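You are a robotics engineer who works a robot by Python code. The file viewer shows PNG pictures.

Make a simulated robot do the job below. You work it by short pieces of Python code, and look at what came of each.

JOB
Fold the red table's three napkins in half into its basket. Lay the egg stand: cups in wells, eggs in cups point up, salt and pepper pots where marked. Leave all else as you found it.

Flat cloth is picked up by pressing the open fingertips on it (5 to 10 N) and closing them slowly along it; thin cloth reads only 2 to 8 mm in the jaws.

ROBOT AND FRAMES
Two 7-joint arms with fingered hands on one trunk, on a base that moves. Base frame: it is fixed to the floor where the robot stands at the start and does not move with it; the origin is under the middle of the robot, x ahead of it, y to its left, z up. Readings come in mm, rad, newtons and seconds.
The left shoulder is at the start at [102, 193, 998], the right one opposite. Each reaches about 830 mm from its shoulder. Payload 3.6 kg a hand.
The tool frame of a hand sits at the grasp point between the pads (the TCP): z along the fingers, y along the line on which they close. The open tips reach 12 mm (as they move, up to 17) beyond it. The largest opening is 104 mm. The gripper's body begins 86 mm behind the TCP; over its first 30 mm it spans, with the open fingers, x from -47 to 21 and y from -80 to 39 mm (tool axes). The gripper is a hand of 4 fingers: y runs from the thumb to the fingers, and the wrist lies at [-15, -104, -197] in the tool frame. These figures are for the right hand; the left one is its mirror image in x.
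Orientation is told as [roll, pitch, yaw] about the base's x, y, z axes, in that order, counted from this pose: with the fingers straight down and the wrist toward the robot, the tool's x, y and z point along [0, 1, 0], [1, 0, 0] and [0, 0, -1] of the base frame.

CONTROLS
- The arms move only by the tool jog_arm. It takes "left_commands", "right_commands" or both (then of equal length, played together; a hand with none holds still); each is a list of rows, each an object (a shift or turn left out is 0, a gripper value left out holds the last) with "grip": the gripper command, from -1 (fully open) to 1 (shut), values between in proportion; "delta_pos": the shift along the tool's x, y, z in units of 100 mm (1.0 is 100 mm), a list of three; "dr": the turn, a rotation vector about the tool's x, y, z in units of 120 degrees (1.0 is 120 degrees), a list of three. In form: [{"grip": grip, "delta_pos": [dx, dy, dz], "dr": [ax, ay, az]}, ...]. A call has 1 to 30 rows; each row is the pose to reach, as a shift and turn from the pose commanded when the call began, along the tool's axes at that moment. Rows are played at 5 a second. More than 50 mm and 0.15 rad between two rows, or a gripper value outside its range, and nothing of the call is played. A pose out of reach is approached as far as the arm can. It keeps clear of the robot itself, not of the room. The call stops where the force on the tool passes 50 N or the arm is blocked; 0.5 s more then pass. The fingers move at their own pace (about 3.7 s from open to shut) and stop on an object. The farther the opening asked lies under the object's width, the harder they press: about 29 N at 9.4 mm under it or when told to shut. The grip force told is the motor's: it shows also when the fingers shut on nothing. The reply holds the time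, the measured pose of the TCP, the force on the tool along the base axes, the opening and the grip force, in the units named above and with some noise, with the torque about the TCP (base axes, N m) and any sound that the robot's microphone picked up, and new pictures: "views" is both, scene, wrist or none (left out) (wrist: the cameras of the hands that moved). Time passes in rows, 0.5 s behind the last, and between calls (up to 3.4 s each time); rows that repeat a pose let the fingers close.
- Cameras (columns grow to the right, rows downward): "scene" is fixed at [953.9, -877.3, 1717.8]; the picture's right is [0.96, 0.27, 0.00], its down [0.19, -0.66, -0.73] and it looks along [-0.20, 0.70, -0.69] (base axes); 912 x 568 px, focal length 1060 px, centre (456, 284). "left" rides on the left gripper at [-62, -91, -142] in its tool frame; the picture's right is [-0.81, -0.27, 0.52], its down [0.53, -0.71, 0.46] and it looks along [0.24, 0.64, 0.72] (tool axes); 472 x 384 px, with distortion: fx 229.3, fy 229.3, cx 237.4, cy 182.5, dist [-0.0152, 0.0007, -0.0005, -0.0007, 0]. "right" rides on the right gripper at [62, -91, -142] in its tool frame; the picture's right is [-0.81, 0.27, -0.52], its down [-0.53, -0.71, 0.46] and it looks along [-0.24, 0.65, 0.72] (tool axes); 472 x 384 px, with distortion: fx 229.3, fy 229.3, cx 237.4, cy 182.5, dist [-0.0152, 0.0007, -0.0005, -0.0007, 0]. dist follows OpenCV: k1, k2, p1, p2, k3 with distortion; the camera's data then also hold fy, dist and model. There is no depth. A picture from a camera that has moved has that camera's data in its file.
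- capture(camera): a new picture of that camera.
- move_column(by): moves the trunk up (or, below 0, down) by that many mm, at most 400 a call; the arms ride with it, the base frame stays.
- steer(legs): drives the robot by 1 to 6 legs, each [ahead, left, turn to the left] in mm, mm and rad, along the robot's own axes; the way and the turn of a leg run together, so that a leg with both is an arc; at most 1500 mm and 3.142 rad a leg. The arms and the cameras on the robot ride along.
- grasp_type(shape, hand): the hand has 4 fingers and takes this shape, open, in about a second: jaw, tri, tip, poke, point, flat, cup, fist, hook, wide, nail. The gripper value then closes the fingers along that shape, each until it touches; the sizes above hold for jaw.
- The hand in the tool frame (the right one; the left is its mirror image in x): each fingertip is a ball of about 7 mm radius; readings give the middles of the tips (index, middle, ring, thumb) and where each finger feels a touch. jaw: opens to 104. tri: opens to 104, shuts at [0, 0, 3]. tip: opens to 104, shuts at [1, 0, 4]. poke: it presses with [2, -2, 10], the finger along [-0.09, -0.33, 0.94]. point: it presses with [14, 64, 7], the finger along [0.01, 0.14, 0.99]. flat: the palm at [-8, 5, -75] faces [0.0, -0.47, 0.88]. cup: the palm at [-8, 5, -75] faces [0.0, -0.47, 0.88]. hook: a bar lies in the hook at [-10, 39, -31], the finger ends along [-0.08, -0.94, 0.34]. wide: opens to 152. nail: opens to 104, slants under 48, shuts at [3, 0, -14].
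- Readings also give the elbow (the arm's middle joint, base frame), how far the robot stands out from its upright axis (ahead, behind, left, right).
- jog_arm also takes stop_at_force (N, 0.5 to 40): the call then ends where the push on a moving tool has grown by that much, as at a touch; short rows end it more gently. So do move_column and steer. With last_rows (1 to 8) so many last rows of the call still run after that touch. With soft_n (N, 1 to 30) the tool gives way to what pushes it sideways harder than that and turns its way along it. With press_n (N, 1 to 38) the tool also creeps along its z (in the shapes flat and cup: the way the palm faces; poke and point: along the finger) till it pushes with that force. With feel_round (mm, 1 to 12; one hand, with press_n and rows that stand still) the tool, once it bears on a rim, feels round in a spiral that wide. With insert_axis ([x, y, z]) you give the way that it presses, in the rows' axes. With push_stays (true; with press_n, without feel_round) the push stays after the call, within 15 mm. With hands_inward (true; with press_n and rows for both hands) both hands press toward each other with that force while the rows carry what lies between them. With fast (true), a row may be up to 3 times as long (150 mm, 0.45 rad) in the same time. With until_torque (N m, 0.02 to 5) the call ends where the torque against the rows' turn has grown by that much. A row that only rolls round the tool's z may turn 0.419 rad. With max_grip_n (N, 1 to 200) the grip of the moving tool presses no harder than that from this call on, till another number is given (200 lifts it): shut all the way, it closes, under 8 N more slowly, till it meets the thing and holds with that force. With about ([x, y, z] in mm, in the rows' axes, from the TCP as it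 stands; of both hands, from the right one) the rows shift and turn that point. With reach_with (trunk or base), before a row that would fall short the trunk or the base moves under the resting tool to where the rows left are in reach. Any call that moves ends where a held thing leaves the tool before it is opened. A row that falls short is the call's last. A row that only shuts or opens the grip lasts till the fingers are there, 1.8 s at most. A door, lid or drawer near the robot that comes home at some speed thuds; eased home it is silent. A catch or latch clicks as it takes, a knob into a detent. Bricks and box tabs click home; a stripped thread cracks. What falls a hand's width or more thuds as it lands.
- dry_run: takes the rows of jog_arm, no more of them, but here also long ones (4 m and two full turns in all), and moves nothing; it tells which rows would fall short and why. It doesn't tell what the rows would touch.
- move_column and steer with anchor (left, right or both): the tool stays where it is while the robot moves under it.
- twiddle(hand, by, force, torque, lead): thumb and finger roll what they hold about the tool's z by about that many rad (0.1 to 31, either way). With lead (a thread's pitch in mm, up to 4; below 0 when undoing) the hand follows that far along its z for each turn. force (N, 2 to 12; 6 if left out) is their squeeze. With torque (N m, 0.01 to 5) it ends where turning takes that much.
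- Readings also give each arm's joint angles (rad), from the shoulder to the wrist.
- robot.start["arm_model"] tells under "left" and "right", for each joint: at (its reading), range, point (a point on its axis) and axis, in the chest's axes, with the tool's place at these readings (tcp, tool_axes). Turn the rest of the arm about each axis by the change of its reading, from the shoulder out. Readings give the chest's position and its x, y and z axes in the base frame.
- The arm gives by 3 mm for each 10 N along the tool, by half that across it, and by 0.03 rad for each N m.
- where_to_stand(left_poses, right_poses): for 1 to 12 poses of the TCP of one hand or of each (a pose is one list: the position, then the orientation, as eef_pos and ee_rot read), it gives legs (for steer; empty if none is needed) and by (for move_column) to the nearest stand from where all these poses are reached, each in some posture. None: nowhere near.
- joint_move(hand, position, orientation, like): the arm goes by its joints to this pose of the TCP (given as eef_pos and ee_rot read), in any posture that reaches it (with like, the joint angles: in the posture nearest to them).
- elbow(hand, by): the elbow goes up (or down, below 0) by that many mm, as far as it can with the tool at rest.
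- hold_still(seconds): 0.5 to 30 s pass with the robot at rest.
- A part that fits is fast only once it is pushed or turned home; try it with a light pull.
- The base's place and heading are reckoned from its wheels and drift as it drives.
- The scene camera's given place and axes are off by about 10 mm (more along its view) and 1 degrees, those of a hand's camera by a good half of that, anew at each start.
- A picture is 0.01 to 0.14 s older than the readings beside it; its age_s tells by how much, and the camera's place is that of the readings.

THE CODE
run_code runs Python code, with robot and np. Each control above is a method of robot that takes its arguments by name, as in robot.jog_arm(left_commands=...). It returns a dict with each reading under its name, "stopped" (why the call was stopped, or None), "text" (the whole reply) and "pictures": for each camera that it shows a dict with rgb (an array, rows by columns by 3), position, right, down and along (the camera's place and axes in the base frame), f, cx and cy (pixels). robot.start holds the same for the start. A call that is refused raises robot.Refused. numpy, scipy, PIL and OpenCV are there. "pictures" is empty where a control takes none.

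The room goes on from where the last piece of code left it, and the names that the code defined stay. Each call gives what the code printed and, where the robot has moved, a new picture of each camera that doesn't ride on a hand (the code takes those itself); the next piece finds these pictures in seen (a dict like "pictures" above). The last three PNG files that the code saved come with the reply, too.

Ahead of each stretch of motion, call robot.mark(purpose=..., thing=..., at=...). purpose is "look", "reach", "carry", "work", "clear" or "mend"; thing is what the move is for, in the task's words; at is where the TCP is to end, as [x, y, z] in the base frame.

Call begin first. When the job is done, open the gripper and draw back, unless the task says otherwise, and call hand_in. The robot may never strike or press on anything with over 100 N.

Request:
begin()

```text
The code runs in /workdir/runs/start0.
time: 0.0
left_eef_pos: [528.7, 203.8, 975.9]
left_ee_rot: [0.0, 0.003, 0.0]
left_ft_force: [0.0, 0.0, 0.0]
left_wrist_torque: [0.0, 0.0, 0.0]
left_opening: 103.7
left_finger_force: 0.1
left_shape: jaw
left_fingertips: [[-6.3, 58.2, 2.4], [11.4, 58.4, 3.3], [27.6, 59.7, -0.2], [-0.3, -59.5, 1.5]]
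left_joint angles: [2.391, 0.988, -1.15, 2.023, 1.339, -1.688, 0.965]
left_elbow: [291.0, 438.0, 1040.0]
right_eef_pos: [433.5, -204.5, 1021.2]
right_ee_rot: [0.0, 0.0, 0.0]
right_ft_force: [0.0, 0.0, 0.0]
right_wrist_torque: [0.0, 0.0, 0.0]
right_opening: 103.7
right_finger_force: 0.1
right_shape: jaw
right_fingertips: [[5.7, 58.5, 2.9], [-10.6, 58.5, 3.7], [-28.1, 59.2, -0.5], [0.1, -59.0, 2.3]]
right_joint angles: [2.683, 1.105, -1.199, 2.229, -1.522, 1.778, -2.03]
right_elbow: [245.0, -459.0, 1079.0]
trunk travel left (down, up): [-226.0, 311.0]
robot x, y, heading: [-3.1, -2.2, -0.001]
stands out: [600.0, 290.0, 510.0, 530.0]
chest position: [85.9, 0.0, 1010.3]
chest axes: [[0.7876, 0.0, -0.6162], [0.0, 1.0, 0.0], [0.6162, 0.0, 0.7876]]
at 0 s; pictures: scene
```

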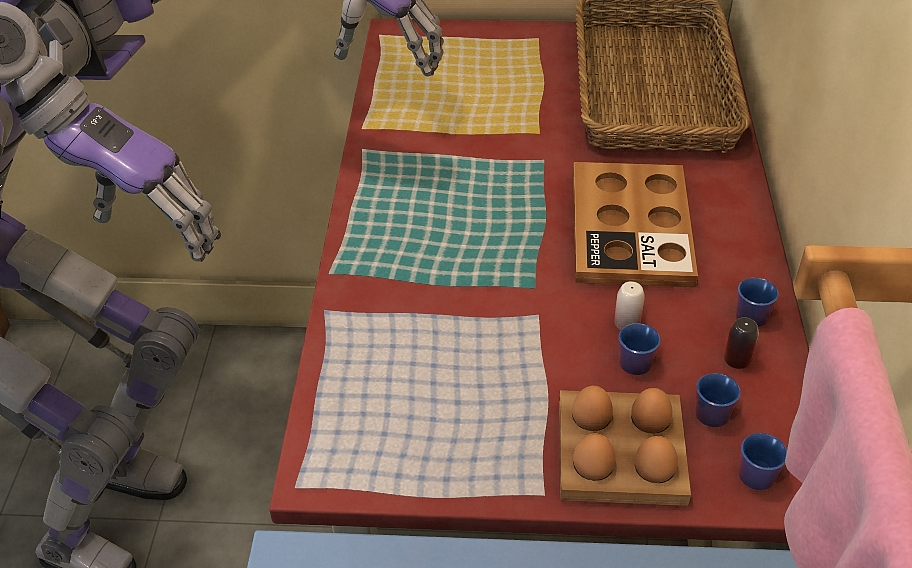

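```python
import numpy as np, cv2, json
from PIL import Image
print(robot.start.keys())
print(robot.start['arm_model'])
for c in ['scene','left','right']:
    r=robot.capture(camera=c)
    p=r['pictures'][c]
    print(c,{k:(v if k!='rgb' else v.shape) for k,v in p.items()})
    im=Image.fromarray(p['rgb'])
    im=im.resize((im.width*2,im.height*2),Image.LANCZOS)
    im.save(f'{c}0.png')
    globals()['P0_'+c]=p
```

```text
dict_keys(['stopped', 'text', 'time', 'left_eef_pos', 'left_ee_rot', 'left_ft_force', 'left_wrist_torque', 'left_opening', 'left_finger_force', 'left_shape', 'left_fingertips', 'left_joint angles', 'left_elbow', 'right_eef_pos', 'right_ee_rot', 'right_ft_force', 'right_wrist_torque', 'right_opening', 'right_finger_force', 'right_shape', 'right_fingertips', 'right_joint angles', 'right_elbow', 'trunk travel left (down, up)', 'robot x, y, heading', 'stands out', 'chest position', 'chest axes', 'pictures', 'arm_model'])
{'left': {'at': [2.3918, 0.98803, -1.15087, 2.02196, 1.33779, -1.68721, 0.96569], 'range': [[-1.15192, 2.96706], [-0.40143, 2.56563], [-2.56563, 2.56563], [0.03491, 2.51327], [-2.86234, 2.86234], [-2.00713, 2.00713], [-3.00197, 3.00197]], 'point': [[20.0, 124.6, 0.0], [20.0, 192.6, 0.0], [55.1, 270.8, 37.7], [143.5, 438.4, 150.0], [159.4, 378.7, 224.4], [166.4, 218.9, 337.3], [219.4, 218.9, 322.9]], 'axis': [[0.0, -1.0, 0.0], [-0.7319, 0.0, 0.6815], [-0.3751, -0.8349, -0.4028], [0.9002, -0.2244, -0.3732], [-0.0355, 0.8163, -0.5765], [-0.2144, -0.5696, -0.7934], [-0.9654, 0.0, 0.2609]], 'slides': [False, False, False, False, False, False, False], 'tcp': [369.9, 203.8, 245.7], 'tool_axes': [[-0.0003, 1.0, -0.0009], [0.7893, 0.0008, 0.614], [0.614, -0.0006, -0.7893]]}, 'right': {'at': [2.68309, 1.10462, -1.19834, 2.22826, -1.52158, 1.77884,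 -2.02929], 'range': [[-1.15192, 2.96706], [-0.40143, 2.56563], [-2.56563, 2.56563], [0.03491, 2.51327], [-2.86234, 2.86234], [-2.00713, 2.00713], [-3.00197, 3.00197]], 'point': [[20.0, -124.6, 0.0], [20.0, -192.6, 0.0], [38.6, -276.2, 37.7], [83.3, -459.1, 152.2], [80.5, -391.4, 221.1], [63.2, -219.6, 313.5], [116.3, -219.6, 299.4]], 'axis': [[0.0, -1.0, 0.0], [0.8967, 0.0, -0.4426], [0.199, -0.8933, 0.4031], [-0.9791, -0.1636, 0.1208], [-0.0883, 0.8773, 0.4717], [-0.231, 0.4426, -0.8665], [0.9663, 0.0003, -0.2575]], 'slides': [False, False, False, False, False, False, False], 'tcp': [267.1, -204.5, 222.7], 'tool_axes': [[-0.0003, 1.0, 0.0001], [0.7871, 0.0002, 0.6168], [0.6168, 0.0003, -0.7871]]}}
scene {'position': array([ 953.9, -877.3, 1717.8]), 'right': array([0.9624, 0.2718, 0.    ]), 'down': array([ 0.1868, -0.6614, -0.7264]), 'along': array([-0.1974,  0.6991, -0.6873]), 'f': 1059.9, 'cx': 456.0, 'cy': 284.0, 'age_s': 0.048, 'rgb': (568, 912, 3)}
left {'position': array([ 439.1,  140.3, 1118.3]), 'right': array([-0.2764, -0.811 , -0.5157]), 'down': array([-0.7156,  0.5319, -0.4529]), 'along': array([ 0.6415,  0.2438, -0.7273]), 'f': 229.3, 'cx': 237.4, 'cy': 182.5, 'fy': 229.3, 'dist': array([-0.0152,  0.0007, -0.0005, -0.0007,  0.    ]), 'model': 'radial', 'age_s': 0.051, 'rgb': (384, 472, 3)}
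right {'position': array([ 342.3, -142.7, 1161.7]), 'right': array([ 0.2756, -0.8104,  0.517 ]), 'down': array([-0.7133, -0.5329, -0.4551]), 'along': array([ 0.6444, -0.2434, -0.725 ]), 'f': 229.3, 'cx': 237.4, 'cy': 182.5, 'fy': 229.3, 'dist': array([-0.0152,  0.0007, -0.0005, -0.0007,  0.    ]), 'model': 'radial', 'age_s': 0.036, 'rgb': (384, 472, 3)}
at 0 s; pictures: scene0.png, left0.png, right0.png
```

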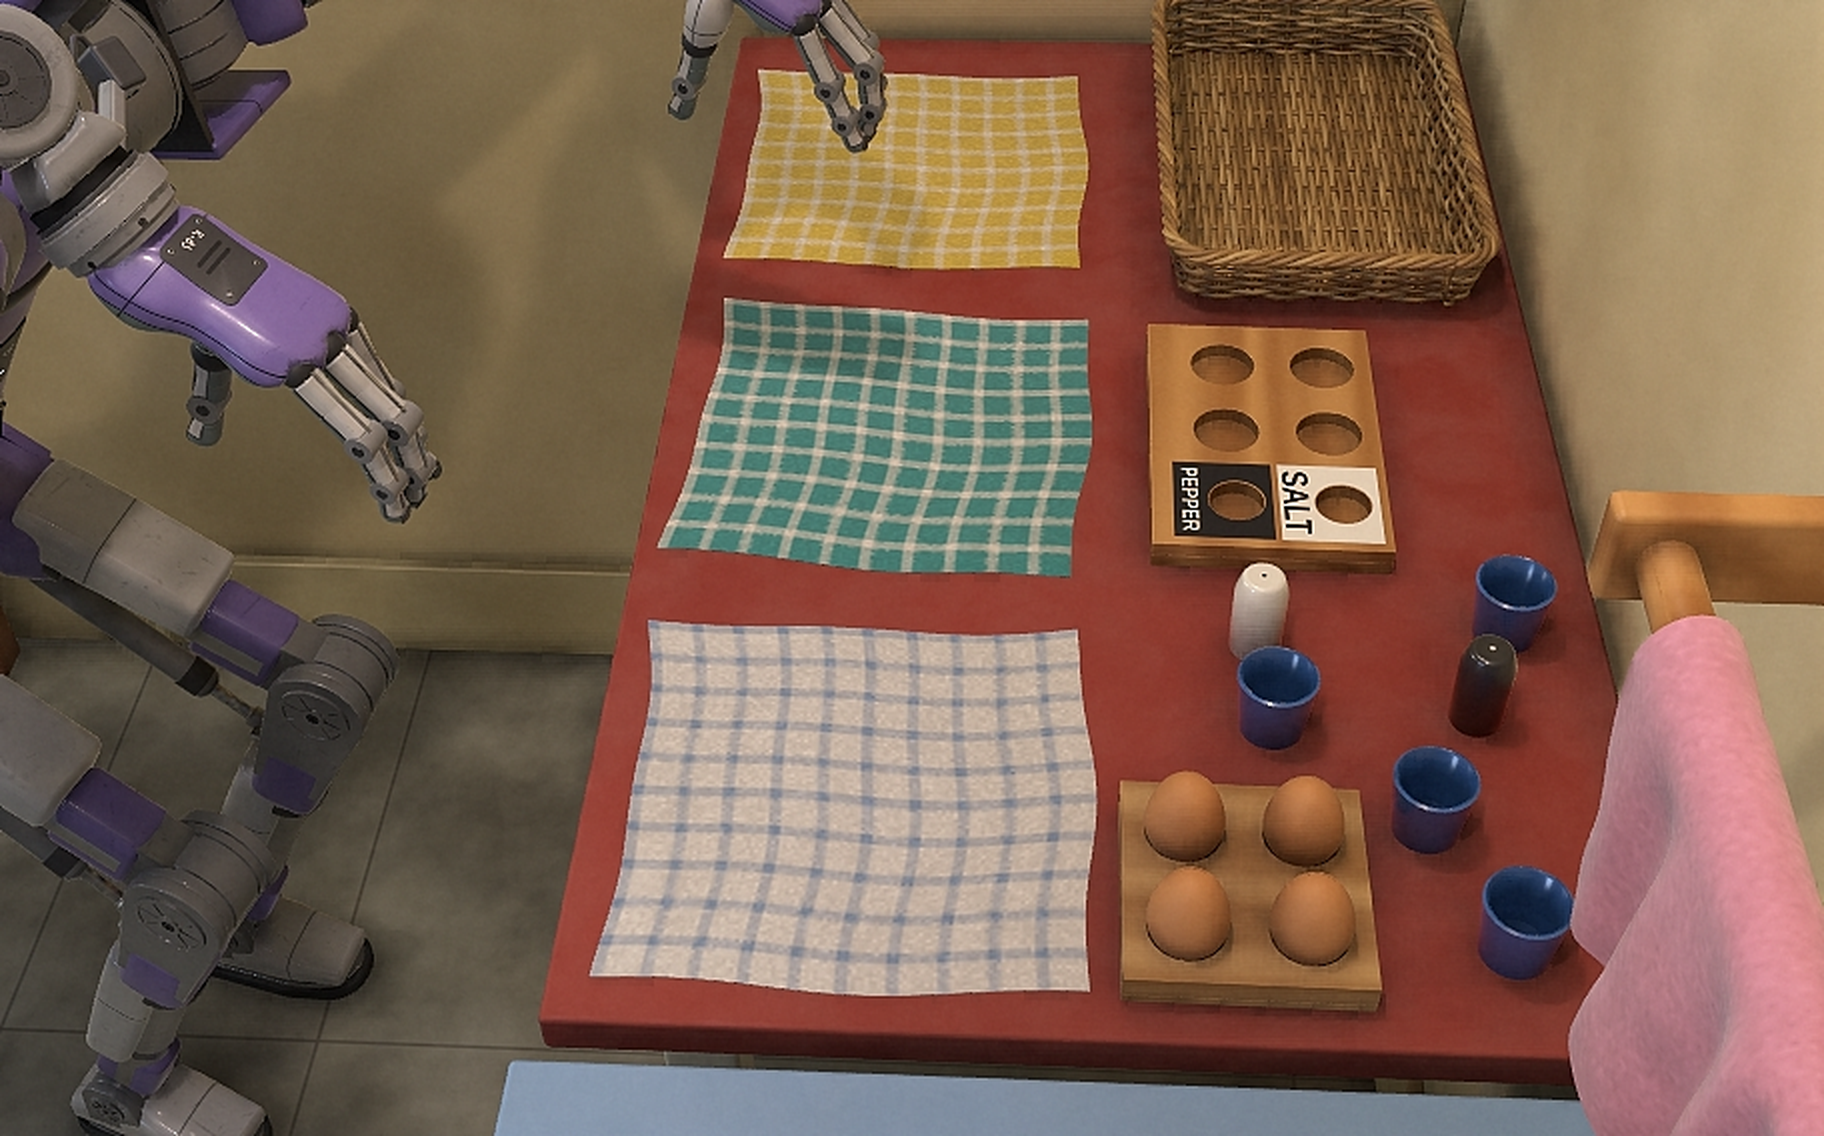

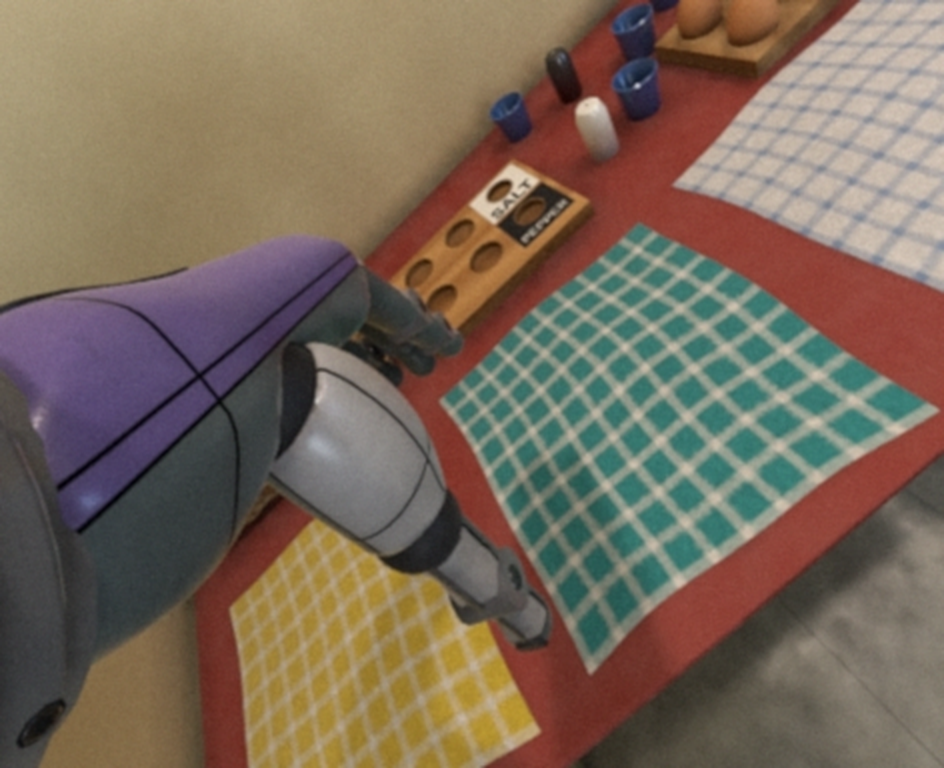

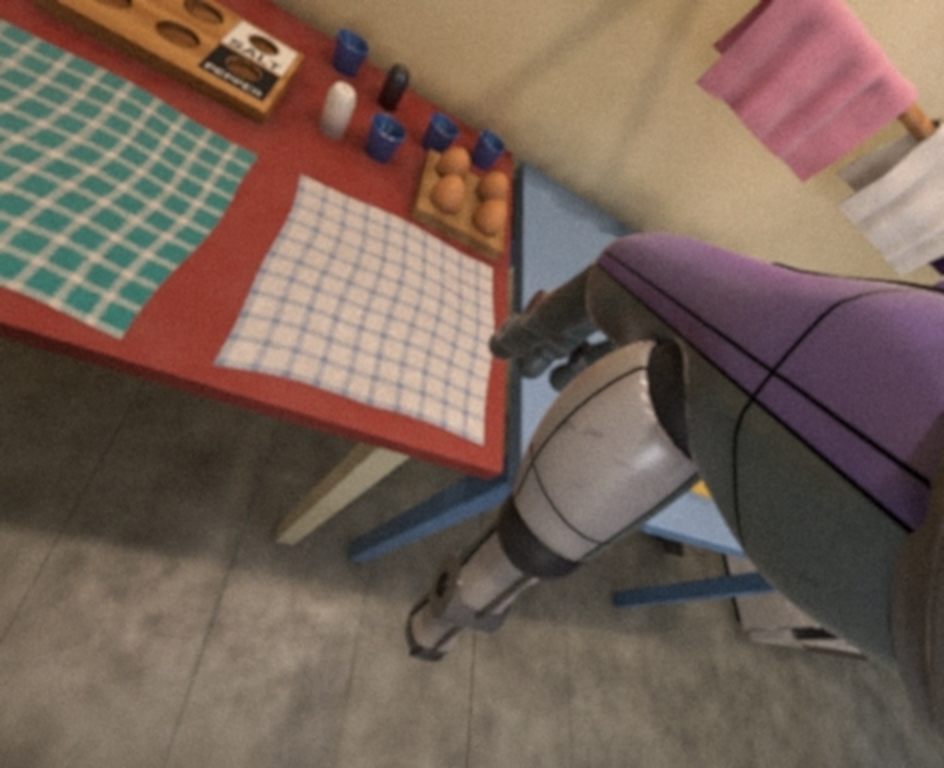

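```python
from scipy.spatial.transform import Rotation as Rot
from scipy.optimize import least_squares
def camR(p): return np.array([p['right'],p['down'],p['along']],float)
def ray(p,uv):
    u,v=uv
    if 'dist' in p:
        K=np.array([[p['f'],0,p['cx']],[0,p.get('fy',p['f']),p['cy']],[0,0,1]])
        x,y=cv2.undistortPoints(np.array([[[u,v]]],float),K,np.array(p['dist']))[0,0]
    else:
        x,y=(u-p['cx'])/p['f'],(v-p['cy'])/p['f']
    d=camR(p).T@np.array([x,y,1.]); return np.array(p['position'],float),d/np.linalg.norm(d)
def proj(p,X):
    X=np.atleast_2d(np.array(X,float)); c=(X-p['position'])@camR(p).T
    x,y=c[:,0]/c[:,2],c[:,1]/c[:,2]
    if 'dist' in p:
        k1,k2,p1,p2,k3=p['dist']; r2=x*x+y*y; s=1+k1*r2+k2*r2*r2+k3*r2**3
        x,y=x*s+2*p1*x*y+p2*(r2+2*x*x), y*s+p1*(r2+2*y*y)+2*p2*x*y
    return np.c_[p['f']*x+p['cx'],p.get('fy',p['f'])*y+p['cy']]
def onz(p,uv,z):
    o,d=ray(p,uv); return o+d*(z-o[2])/d[2]
def tri(obs):
    A=np.zeros((3,3));b=np.zeros(3)
    for p,uv in obs:
        o,d=ray(p,uv);M=np.eye(3)-np.outer(d,d);A+=M;b+=M@o
    X=np.linalg.solve(A,b)
    return X,[np.linalg.norm(np.cross(X-ray(p,uv)[0],ray(p,uv)[1])) for p,uv in obs]
np.set_printoptions(precision=1,suppress=True,linewidth=150)
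h=lambda u,v:((u+.5)/2-.5,(v+.5)/2-.5)
S,L,Rr=P0_scene,P0_left,P0_right
pts={'t_nl':[(S,h(725,298)),(L,h(591,673))],
't_fl':[(S,h(1088,320)),(L,h(440,402))],
't_fr':[(S,h(1071,576)),(L,h(641,223)),(Rr,h(257,157))],
't_nr':[(S,h(658,547)),(L,h(938,410)),(Rr,h(122,338))],
'y_nr':[(S,h(724,257)),(L,h(539,733))],
'y_fl':[(S,h(1079,76)),(L,h(230,609))],
'w_fl':[(S,h(1079,629)),(L,h(673,185)),(Rr,h(302,176))],
'w_nl':[(S,h(648,620)),(Rr,h(216,362))],
'w_nr':[(S,h(590,975)),(Rr,h(484,445))],
'w_fr':[(S,h(1090,992)),(Rr,h(493,267))],
'tab_nr':[(S,h(540,1020)),(Rr,h(502,474))],
'salt_top':[(S,h(1264,575)),(L,h(589,104)),(Rr,h(343,87))],
'salt_well':[(S,h(1343,503)),(L,h(499,191)),(Rr,h(264,44))],
'pep_well':[(S,h(1237,499)),(L,h(529,210)),(Rr,h(243,69))],
}
for k,o in pts.items():
    X,e=tri(o);print(k,X,np.array(e))
def crop(p,box,s,name,grid=0):
    im=Image.fromarray(p['rgb'] if isinstance(p,dict) else p).crop(box); im=im.resize((im.width*s,im.height*s),Image.BICUBIC)
    if name: im.save(name)
    return im
crop(S,(540,140,820,520),4,'c1.png')
crop(S,(560,0,780,170),6,'c2.png')
```

```text
t_nl [477.6 253.6 819.9] [19.4 19.4]
t_fl [733.  316.4 794. ] [22. 22.]
t_fr [774.1  58.2 787.6] [26.  12.8 15.5]
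t_nr [514.9  11.7 795.3] [23.9  6.5 18.4]
y_nr [461.4 296.  822. ] [20.4 20.4]
y_fl [656.6 659.6 777. ] [25.4 25.4]
w_fl [789.6  13.4 789. ] [25.2 11.2 16. ]
w_nl [536.2 -46.8 792.6] [19.3 19.3]
w_nr [ 599.2 -296.1  793.4] [15.8 15.8]
w_fr [ 858.3 -232.9  786.3] [14.6 14.6]
tab_nr [ 582.8 -326.3  789.9] [15.8 15.8]
salt_top [896.1  31.7 846.5] [22.7 13.8 13.3]
salt_well [934.  151.9 805.2] [24.2 13.4 14.1]
pep_well [867.2 136.6 805.5] [25.1 13.1 15.7]
at 0 s; pictures: c1.png, c2.png
```

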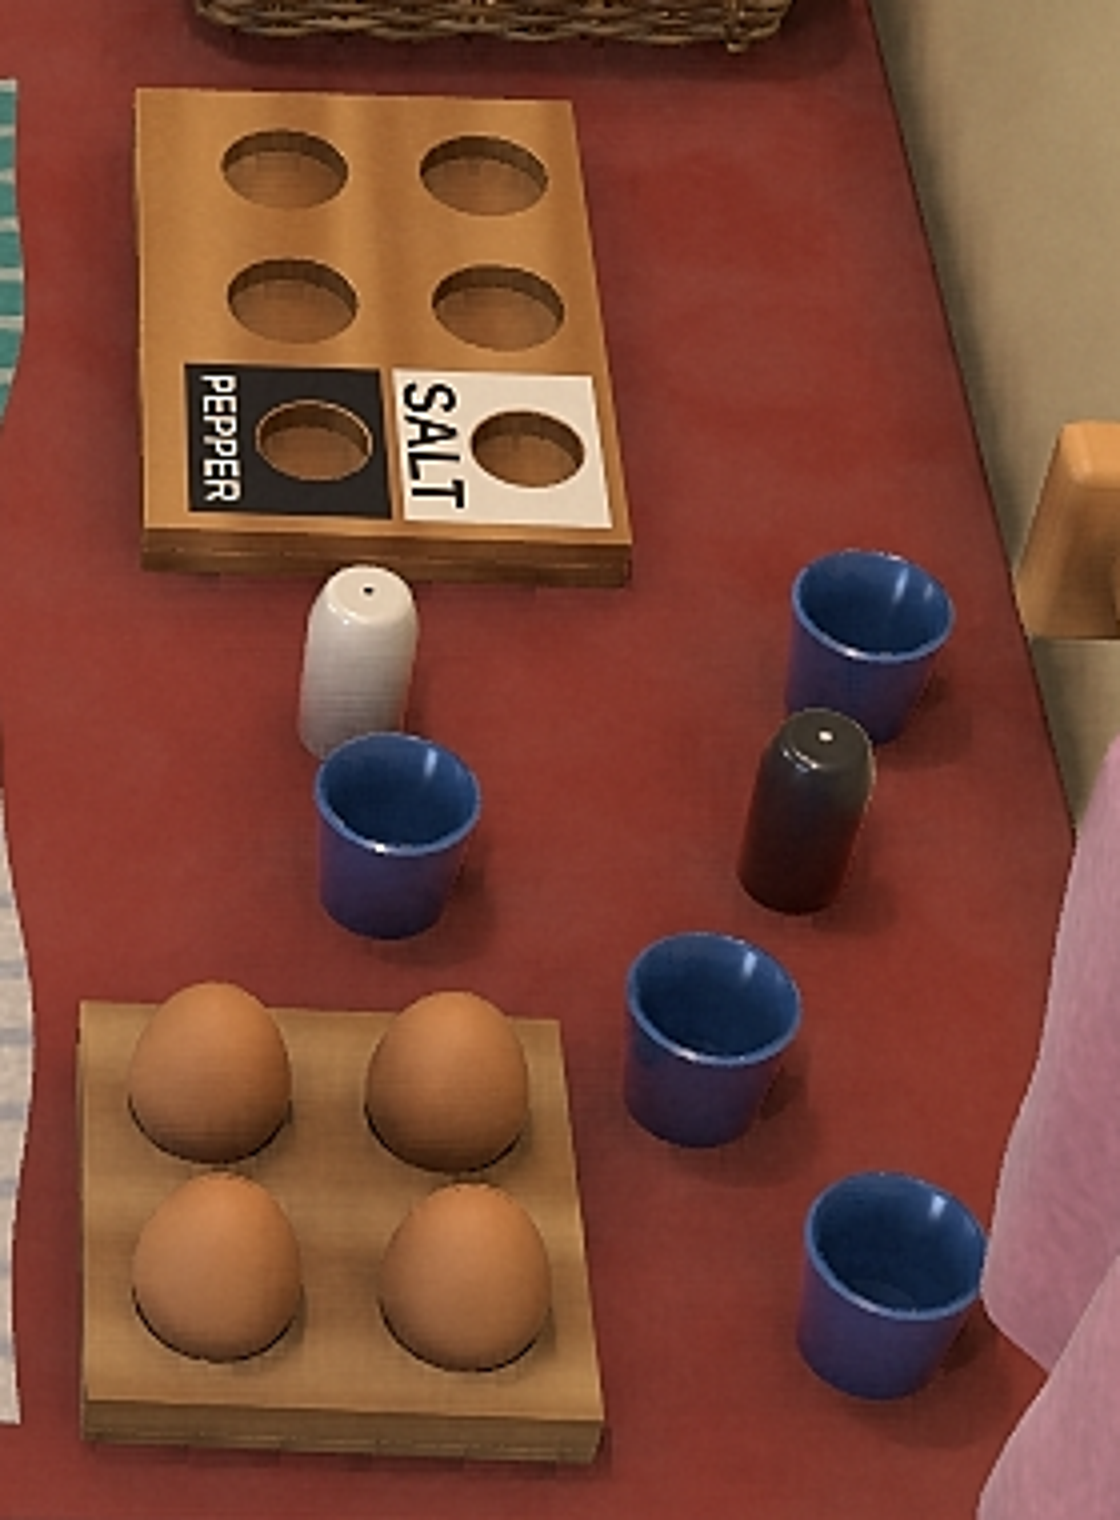

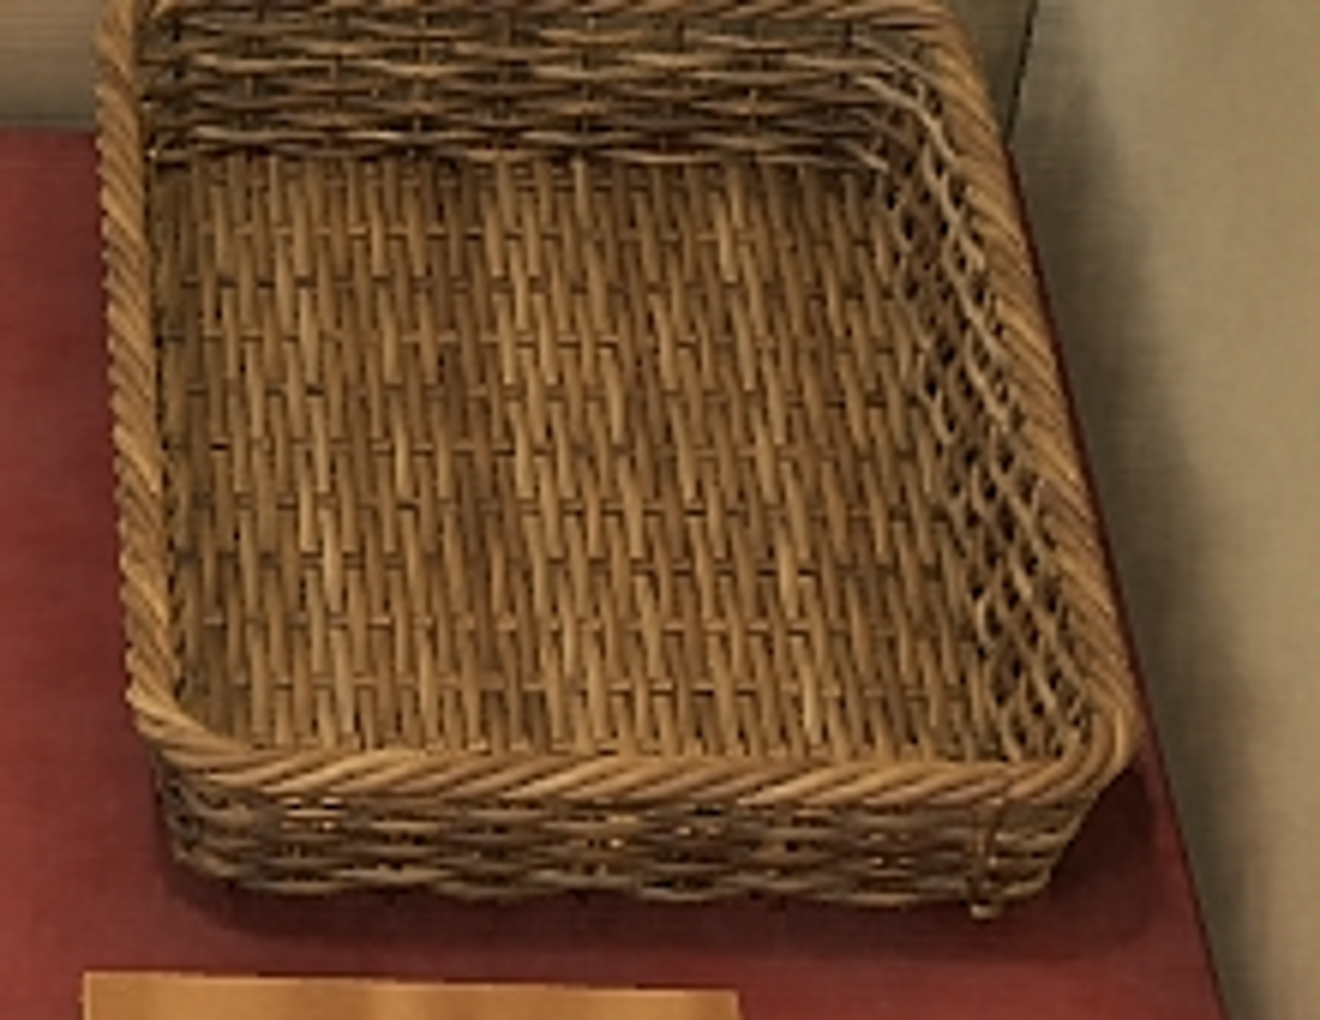

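```python
from PIL import ImageDraw
R0=np.array([[0,1,0],[1,0,0],[0,0,-1]],float).T
def Rof(rpy): return Rot.from_euler('xyz',rpy).as_matrix()@R0
def rpyof(R): return Rot.from_matrix(R@R0.T).as_euler('xyz')
def pose(r,hand): return np.array(r[hand+'_eef_pos'],float),Rof(r[hand+'_ee_rot'])
def tips(r,hand):
    p,R=pose(r,hand); return p+np.array(r[hand+'_fingertips'])@R.T
def overlay(p,X,box,s,name,col='lime',cam=None,rad=3):
    im=crop(p,box,s,None); d=ImageDraw.Draw(im)
    if len(X):
      for u,v in proj(cam or p,X):
        x,y=(u-box[0]+.5)*s,(v-box[1]+.5)*s
        d.ellipse([x-rad,y-rad,x+rad,y+rad],outline=col)
    im.save(name); return im
st=robot.start
T=np.r_[tips(st,'left'),tips(st,'right')]
print(T,proj(S,T))
overlay(S,T,(70,150,250,290),7,'c1.png')
overlay(S,T,(310,0,470,100),8,'c2.png')
a=overlay(L,T[:4],(130,110,330,350),4,'c3.png'); b=overlay(Rr,T[4:],(170,110,370,350),4,'c3.png')
im=Image.new('RGB',(1600,960));im.paste(a,(0,0));im.paste(b,(800,0));im.save('c3.png')
```

```text
[[ 586.9  197.5  973.3]
 [ 587.1  215.2  972.4]
 [ 588.4  231.4  975.9]
 [ 469.2  203.5  974.6]
 [ 492.  -198.8 1018.3]
 [ 492.  -215.1 1017.5]
 [ 492.7 -232.6 1021.7]
 [ 374.5 -204.4 1018.9]] [[407.5  94.6]
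 [411.9  87.8]
 [416.6  78.9]
 [321.6  77.4]
 [192.5 256.7]
 [185.2 268.1]
 [176.9 276.8]
 [ 83.1 238.6]]
at 0 s; pictures: c1.png, c2.png, c3.png
```

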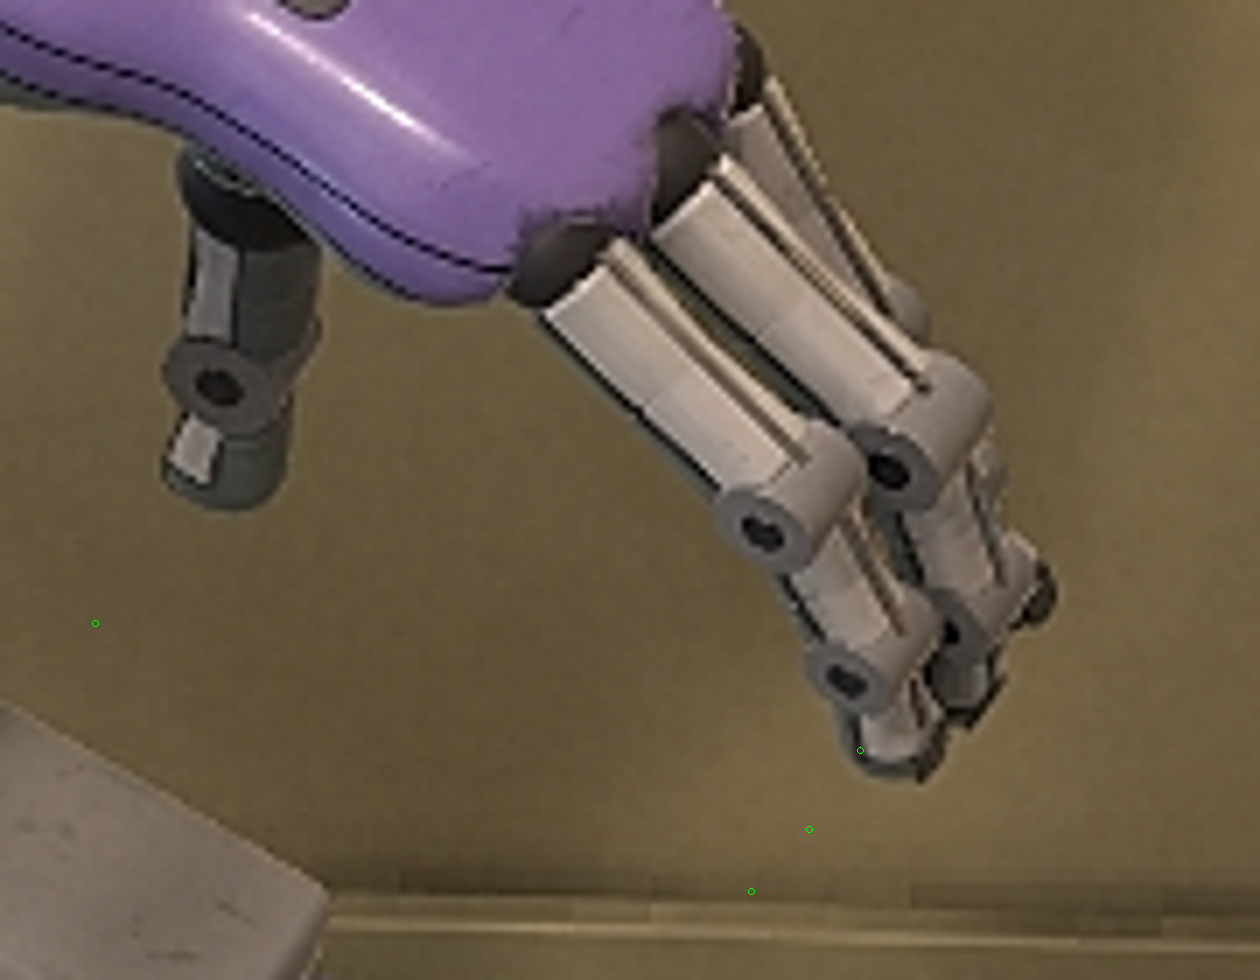

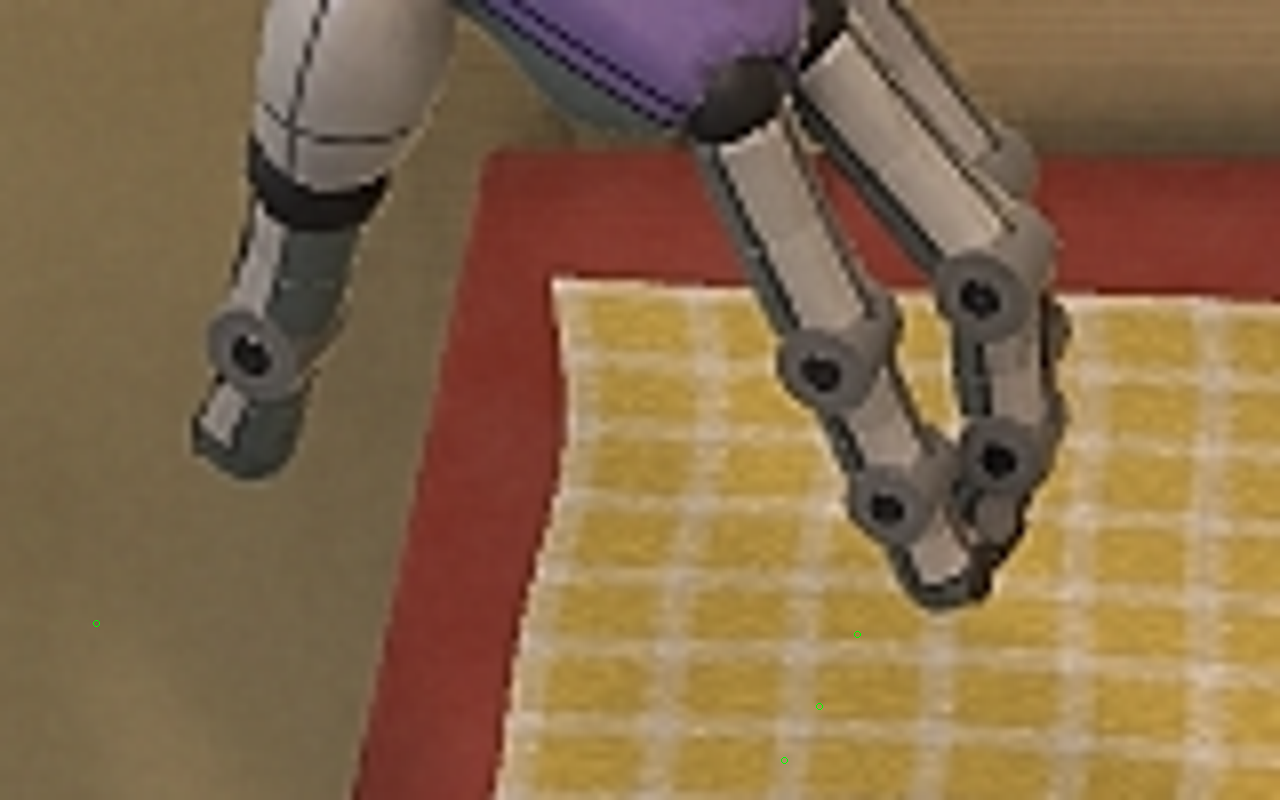

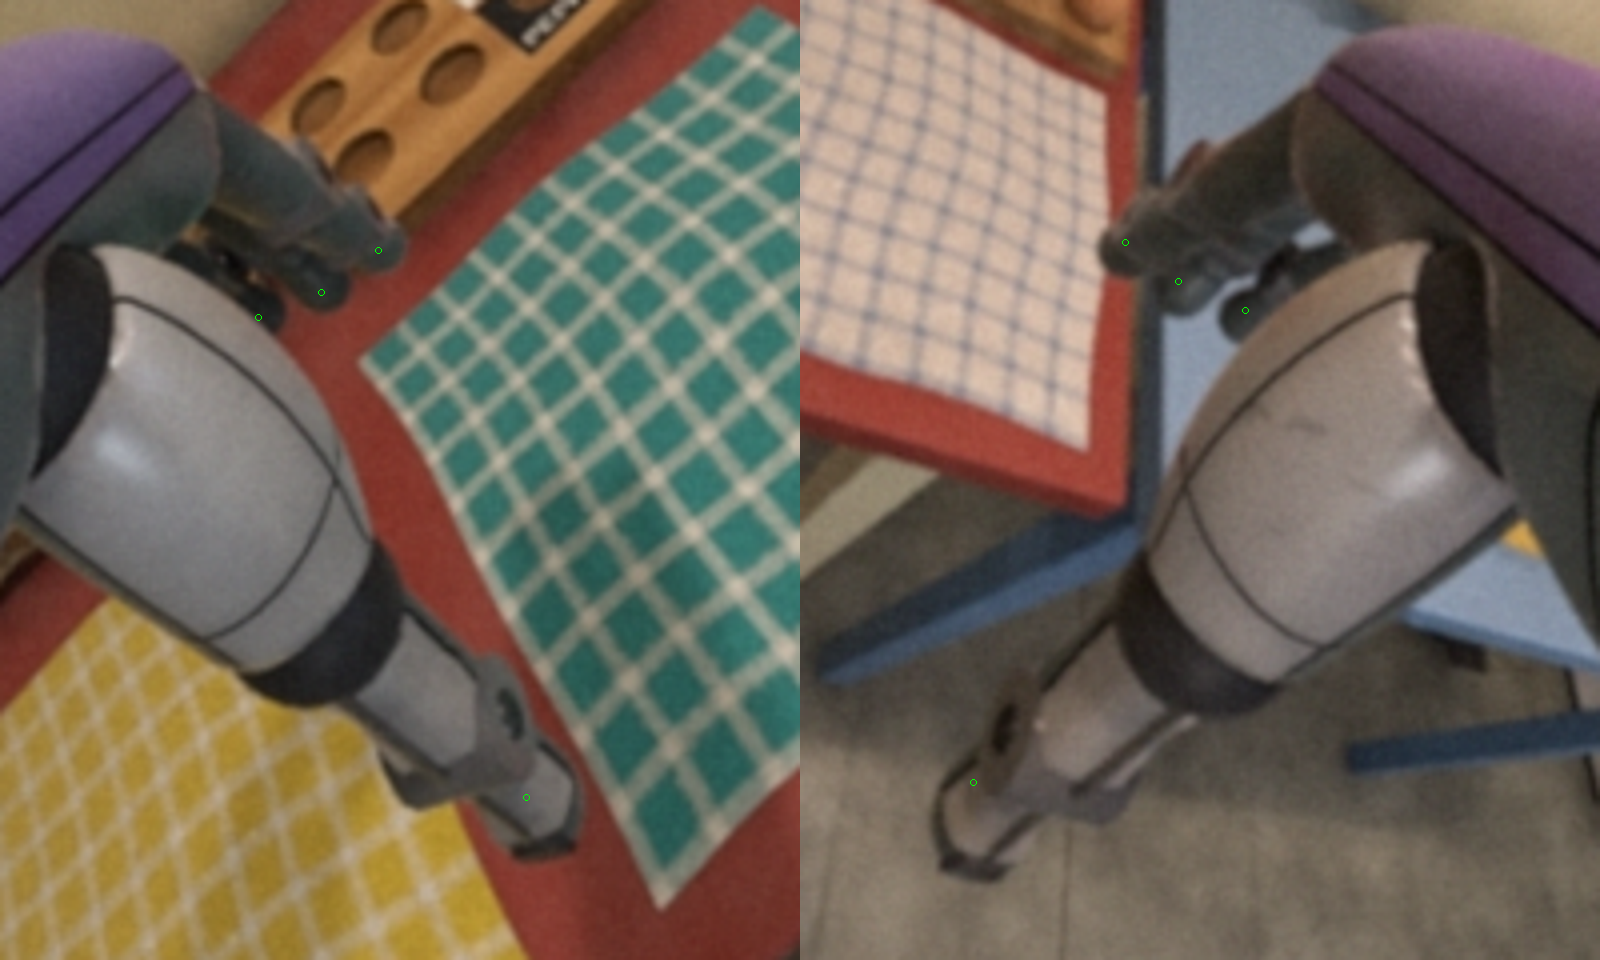

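```python
CAL={'scene':np.zeros(6),'left':np.zeros(6),'right':np.zeros(6)}
def fix(p,c,cal=None):
    k=(cal or CAL)[c]; R=camR(p)
    U,_,Vt=np.linalg.svd(R); R=U@Vt
    q=dict(p); q['position']=np.array(p['position'])+R.T@k[:3]
    R2=Rot.from_rotvec(k[3:]).as_matrix()@R
    q['right'],q['down'],q['along']=R2; return q
OBS=[] # (name, cam, pic, uv, sigma)
for k,o in pts.items():
    for p,uv in o: OBS.append((k,'scene' if p is S else 'left' if p is L else 'right',p,uv,0.7))
CTRL=[('scene',S,T[7],(102.1,216.4),1.5),('scene',S,T[4],(215.5,233.8),1.5),('scene',S,T[5],(206.6,246.9),1.5),('scene',S,T[6],(196.6,254.9),1.5),
('scene',S,T[3],(340.75,53.25),1.5),('scene',S,T[0],(427,70.1),1.5),
('left',L,T[0],(224.5,170.75),1.5),('left',L,T[1],(209.5,180.75),1.5),('left',L,T[3],(263.25,309.5),3),
('right',Rr,T[4],(250.75,172.5),1.5),('right',Rr,T[5],(264,182),1.5),('right',Rr,T[6],(280.75,188.75),1.5),('right',Rr,T[7],(214.5,313.25),3)]
ZG={k:'tab' for k in pts if k[:2] in('t_','y_','w_','ta')}; ZG.update(salt_well='stand',pep_well='stand')
ZP={}
def BA(verbose=True):
    global CAL,PT,ZZ
    names=sorted({o[0] for o in OBS}); gs=sorted(set(ZG.values()))
    X0=[]
    for n in names:
        oo=[(fix(o[2],o[1]),o[3]) for o in OBS if o[0]==n]
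        X0.append(tri(oo)[0] if len(oo)>1 else onz(oo[0][0],oo[0][1],800))
    x0=np.r_[CAL['scene'],CAL['left'],CAL['right'],np.ravel(X0),[790.]*len(gs)]
    def un(x): return {'scene':x[:6],'left':x[6:12],'right':x[12:18]},dict(zip(names,x[18:18+3*len(names)].reshape(-1,3))),dict(zip(gs,x[18+3*len(names):]))
    def res(x):
        cal,P,Z=un(x); r=[]; cache={}
        def F(p,c):
            if id(p) not in cache: cache[id(p)]=fix(p,c,cal)
            return cache[id(p)]
        for n,c,p,uv,s in OBS: r+=list((proj(F(p,c),P[n])[0]-uv)/s)
        for c,p,X,uv,s in CTRL: r+=list((proj(F(p,c),X)[0]-uv)/s)
        for n,g in ZG.items():
            if n in P: r.append((P[n][2]-Z[g])/0.7)
        for g,(z,s) in ZP.items(): r.append((Z[g]-z)/s)
        r+=list(cal['scene']/[10,10,15,.0175,.0175,.0175])
        for c in('left','right'): r+=list(cal[c]/[4,4,6,.01,.01,.01])
        return np.array(r)
    s=least_squares(res,x0,x_scale='jac',loss='soft_l1',f_scale=2)
    CAL,PT,ZZ=un(s.x)
    cov=np.linalg.pinv(s.jac.T@s.jac); sd=np.sqrt(np.diag(cov))
    if verbose:
        for c in CAL: print(c,CAL[c][:3],np.degrees(CAL[c][3:]).round(2).tolist())
        print(ZZ,sd[-len(gs):],'rms',np.sqrt(np.mean(s.fun**2)))
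        for i,n in enumerate(names): print(n,PT[n],sd[18+3*i:21+3*i],[ (proj(fix(o[2],o[1]),PT[n])[0]-o[3]).round(1).tolist() for o in OBS if o[0]==n])
        print([(c,(proj(fix(p,c),X)[0]-uv).round(1).tolist()) for c,p,X,uv,s_ in CTRL])
BA()
```

```text
scene [-7.5 -0.7  8.8] [1.22, 0.78, 0.09]
left [-0.2 -0.4  2. ] [0.45, 0.08, -0.5]
right [ 0.3 -3.6  1.3] [0.29, 0.05, -0.68]
{'stand': np.float64(801.270423363493), 'tab': np.float64(781.0142936236535)} [2.1 1.6] rms 0.5355860122859826
pep_well [856.6 126.9 801.3] [2.2 2.  2. ] [[0.0, -0.1], [0.3, 0.3], [0.3, -0.3]]
salt_top [886.8  23.5 840.8] [2.3 2.  2. ] [[-0.1, -0.2], [-0.7, 0.3], [1.0, 0.6]]
salt_well [921.4 141.6 801.3] [2.4 2.3 2.1] [[0.1, -0.2], [0.2, -0.2], [-0.2, 0.3]]
t_fl [719.8 304.9 780.9] [1.9 2.3 1.7] [[-0.1, -0.0], [-0.1, -0.2]]
t_fr [767.6  50.6 781. ] [1.9 1.7 1.7] [[-0.3, 0.1], [-0.4, 0.0], [0.3, -0.2]]
t_nl [463.4 258.5 781.1] [1.5 1.8 1.7] [[0.0, 0.1], [-0.0, 0.0]]
t_nr [511.4   5.3 780.8] [1.2 1.4 1.6] [[0.7, -0.1], [0.5, -0.1], [-0.3, -0.1]]
tab_nr [ 579.2 -339.6  780.5] [1.7 1.8 1.7] [[-0.5, -0.3], [0.7, -1.2]]
w_fl [783.3   6.5 781.3] [1.9 1.7 1.7] [[-0.1, 0.6], [0.1, 0.3], [-0.3, -0.6]]
w_fr [ 848.3 -244.9  781. ] [2.5 1.9 1.7] [[0.1, -0.1], [0.0, 0.4]]
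w_nl [529.6 -58.1 781.6] [1.3 1.5 1.7] [[0.6, 0.4], [-0.5, 0.9]]
w_nr [ 594.3 -307.9  781.3] [1.7 1.7 1.6] [[-0.1, 0.3], [-0.6, -0.2]]
y_fl [639.6 617.3 780.8] [2.4 4.1 1.7] [[-0.3, -0.1], [-0.3, -0.4]]
y_nr [445.1 305.8 780.9] [1.6 2.  1.7] [[-0.2, -0.3], [0.0, -0.2]]
[('scene', [1.2, -0.3]), ('scene', [-2.5, 0.6]), ('scene', [-0.8, -1.1]), ('scene', [1.0, -0.3]), ('scene', [0.3, 0.0]), ('scene', [0.8, 0.5]), ('left', [-0.2, 0.0]), ('left', [0.5, 0.6]), ('left', [-0.1, -0.7]), ('right', [0.0, 0.0]), ('right', [0.1, 0.1]), ('right', [0.5, 0.4]), ('right', [-0.5, -2.2])]
at 0 s; pictures: none, as the robot has not moved
```

```python
Sc=fix(S,'scene'); ZT=781.
for n,uv in dict(nr=h(540,1020),nl=h(741,38),far1=h(1617,700),far2=h(1459,55),r2=h(1565,1058),l2=h(1150,44)).items(): print(n,onz(Sc,uv,ZT))
a=onz(Sc,h(540,1020),ZT);b=onz(Sc,h(741,38),ZT); e=b-a; TH=np.arctan2(-e[0],e[1]); print(np.degrees(TH),np.linalg.norm(e))
U=np.array([np.cos(TH),np.sin(TH),0]);V=np.array([-np.sin(TH),np.cos(TH),0]);Z=np.array([0,0,1.])
def W(u,v,z=0): return U*u+V*v+Z*z
def Tb(X): X=np.array(X); return np.stack([X@U,X@V,X@Z],-1)
def topview(p,z,u0,u1,v0,v1,s,name=None,step=50):
    # up = +u, left = +v
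    uu=u1-(np.arange(int((u1-u0)*s))+.5)/s; vv=v1-(np.arange(int((v1-v0)*s))+.5)/s
    G=uu[:,None,None]*U+vv[None,:,None]*V+z*Z
    m=proj(p,G.reshape(-1,3)).reshape(len(uu),len(vv),2).astype(np.float32)
    dep=((G-p['position'])@np.array(p['along'])); m[dep<5]=-100
    im=Image.fromarray(cv2.remap(p['rgb'],m[...,0],m[...,1],cv2.INTER_CUBIC)); d=ImageDraw.Draw(im,'RGBA')
    if step:
      for u in range(int(np.ceil(u0/step))*step,int(u1)+1,step):
        y=(u1-u)*s; d.line([0,y,im.width,y],fill=(255,255,255,60)); d.text((2,y),str(u),fill='white')
      for v in range(int(np.ceil(v0/step))*step,int(v1)+1,step):
        x=(v1-v)*s; d.line([x,0,x,im.height],fill=(255,255,255,60)); d.text((x+2,2),str(v),fill='white')
    if name: im.save(name)
    return im
topview(Sc,ZT,440,1100,-540,600,1.6,'c1.png')
for n in PT: print(n,Tb(PT[n]))
print(Tb(a),Tb(b))
```

```text
nr [ 580.  -340.1  781. ]
nl [353.9 598.4 781. ]
far1 [1099.3   38.2  781. ]
far2 [934.6 732.7 781. ]
r2 [1087.6 -217.2  781. ]
l2 [685.8 681.1 781. ]
13.542244360885553 965.3716256280637
pep_well [862.4 -77.2 801.3]
salt_top [ 867.7 -184.8  840.8]
salt_well [928.9 -78.1 801.3]
t_fl [771.2 127.9 780.9]
t_fr [ 758.1 -130.6  781. ]
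t_nl [511.1 142.8 781.1]
t_nr [ 498.4 -114.6  780.8]
tab_nr [ 483.6 -465.8  780.5]
w_fl [ 763.  -177.1  781.3]
w_fr [ 767.4 -436.8  781. ]
w_nl [ 501.2 -180.5  781.6]
w_nr [ 505.7 -438.5  781.3]
y_fl [766.4 450.4 780.8]
y_nr [504.3 193.  780.9]
[ 484.2 -466.5  781. ] [484.2 498.9 781. ]
at 0 s; pictures: c1.png
```

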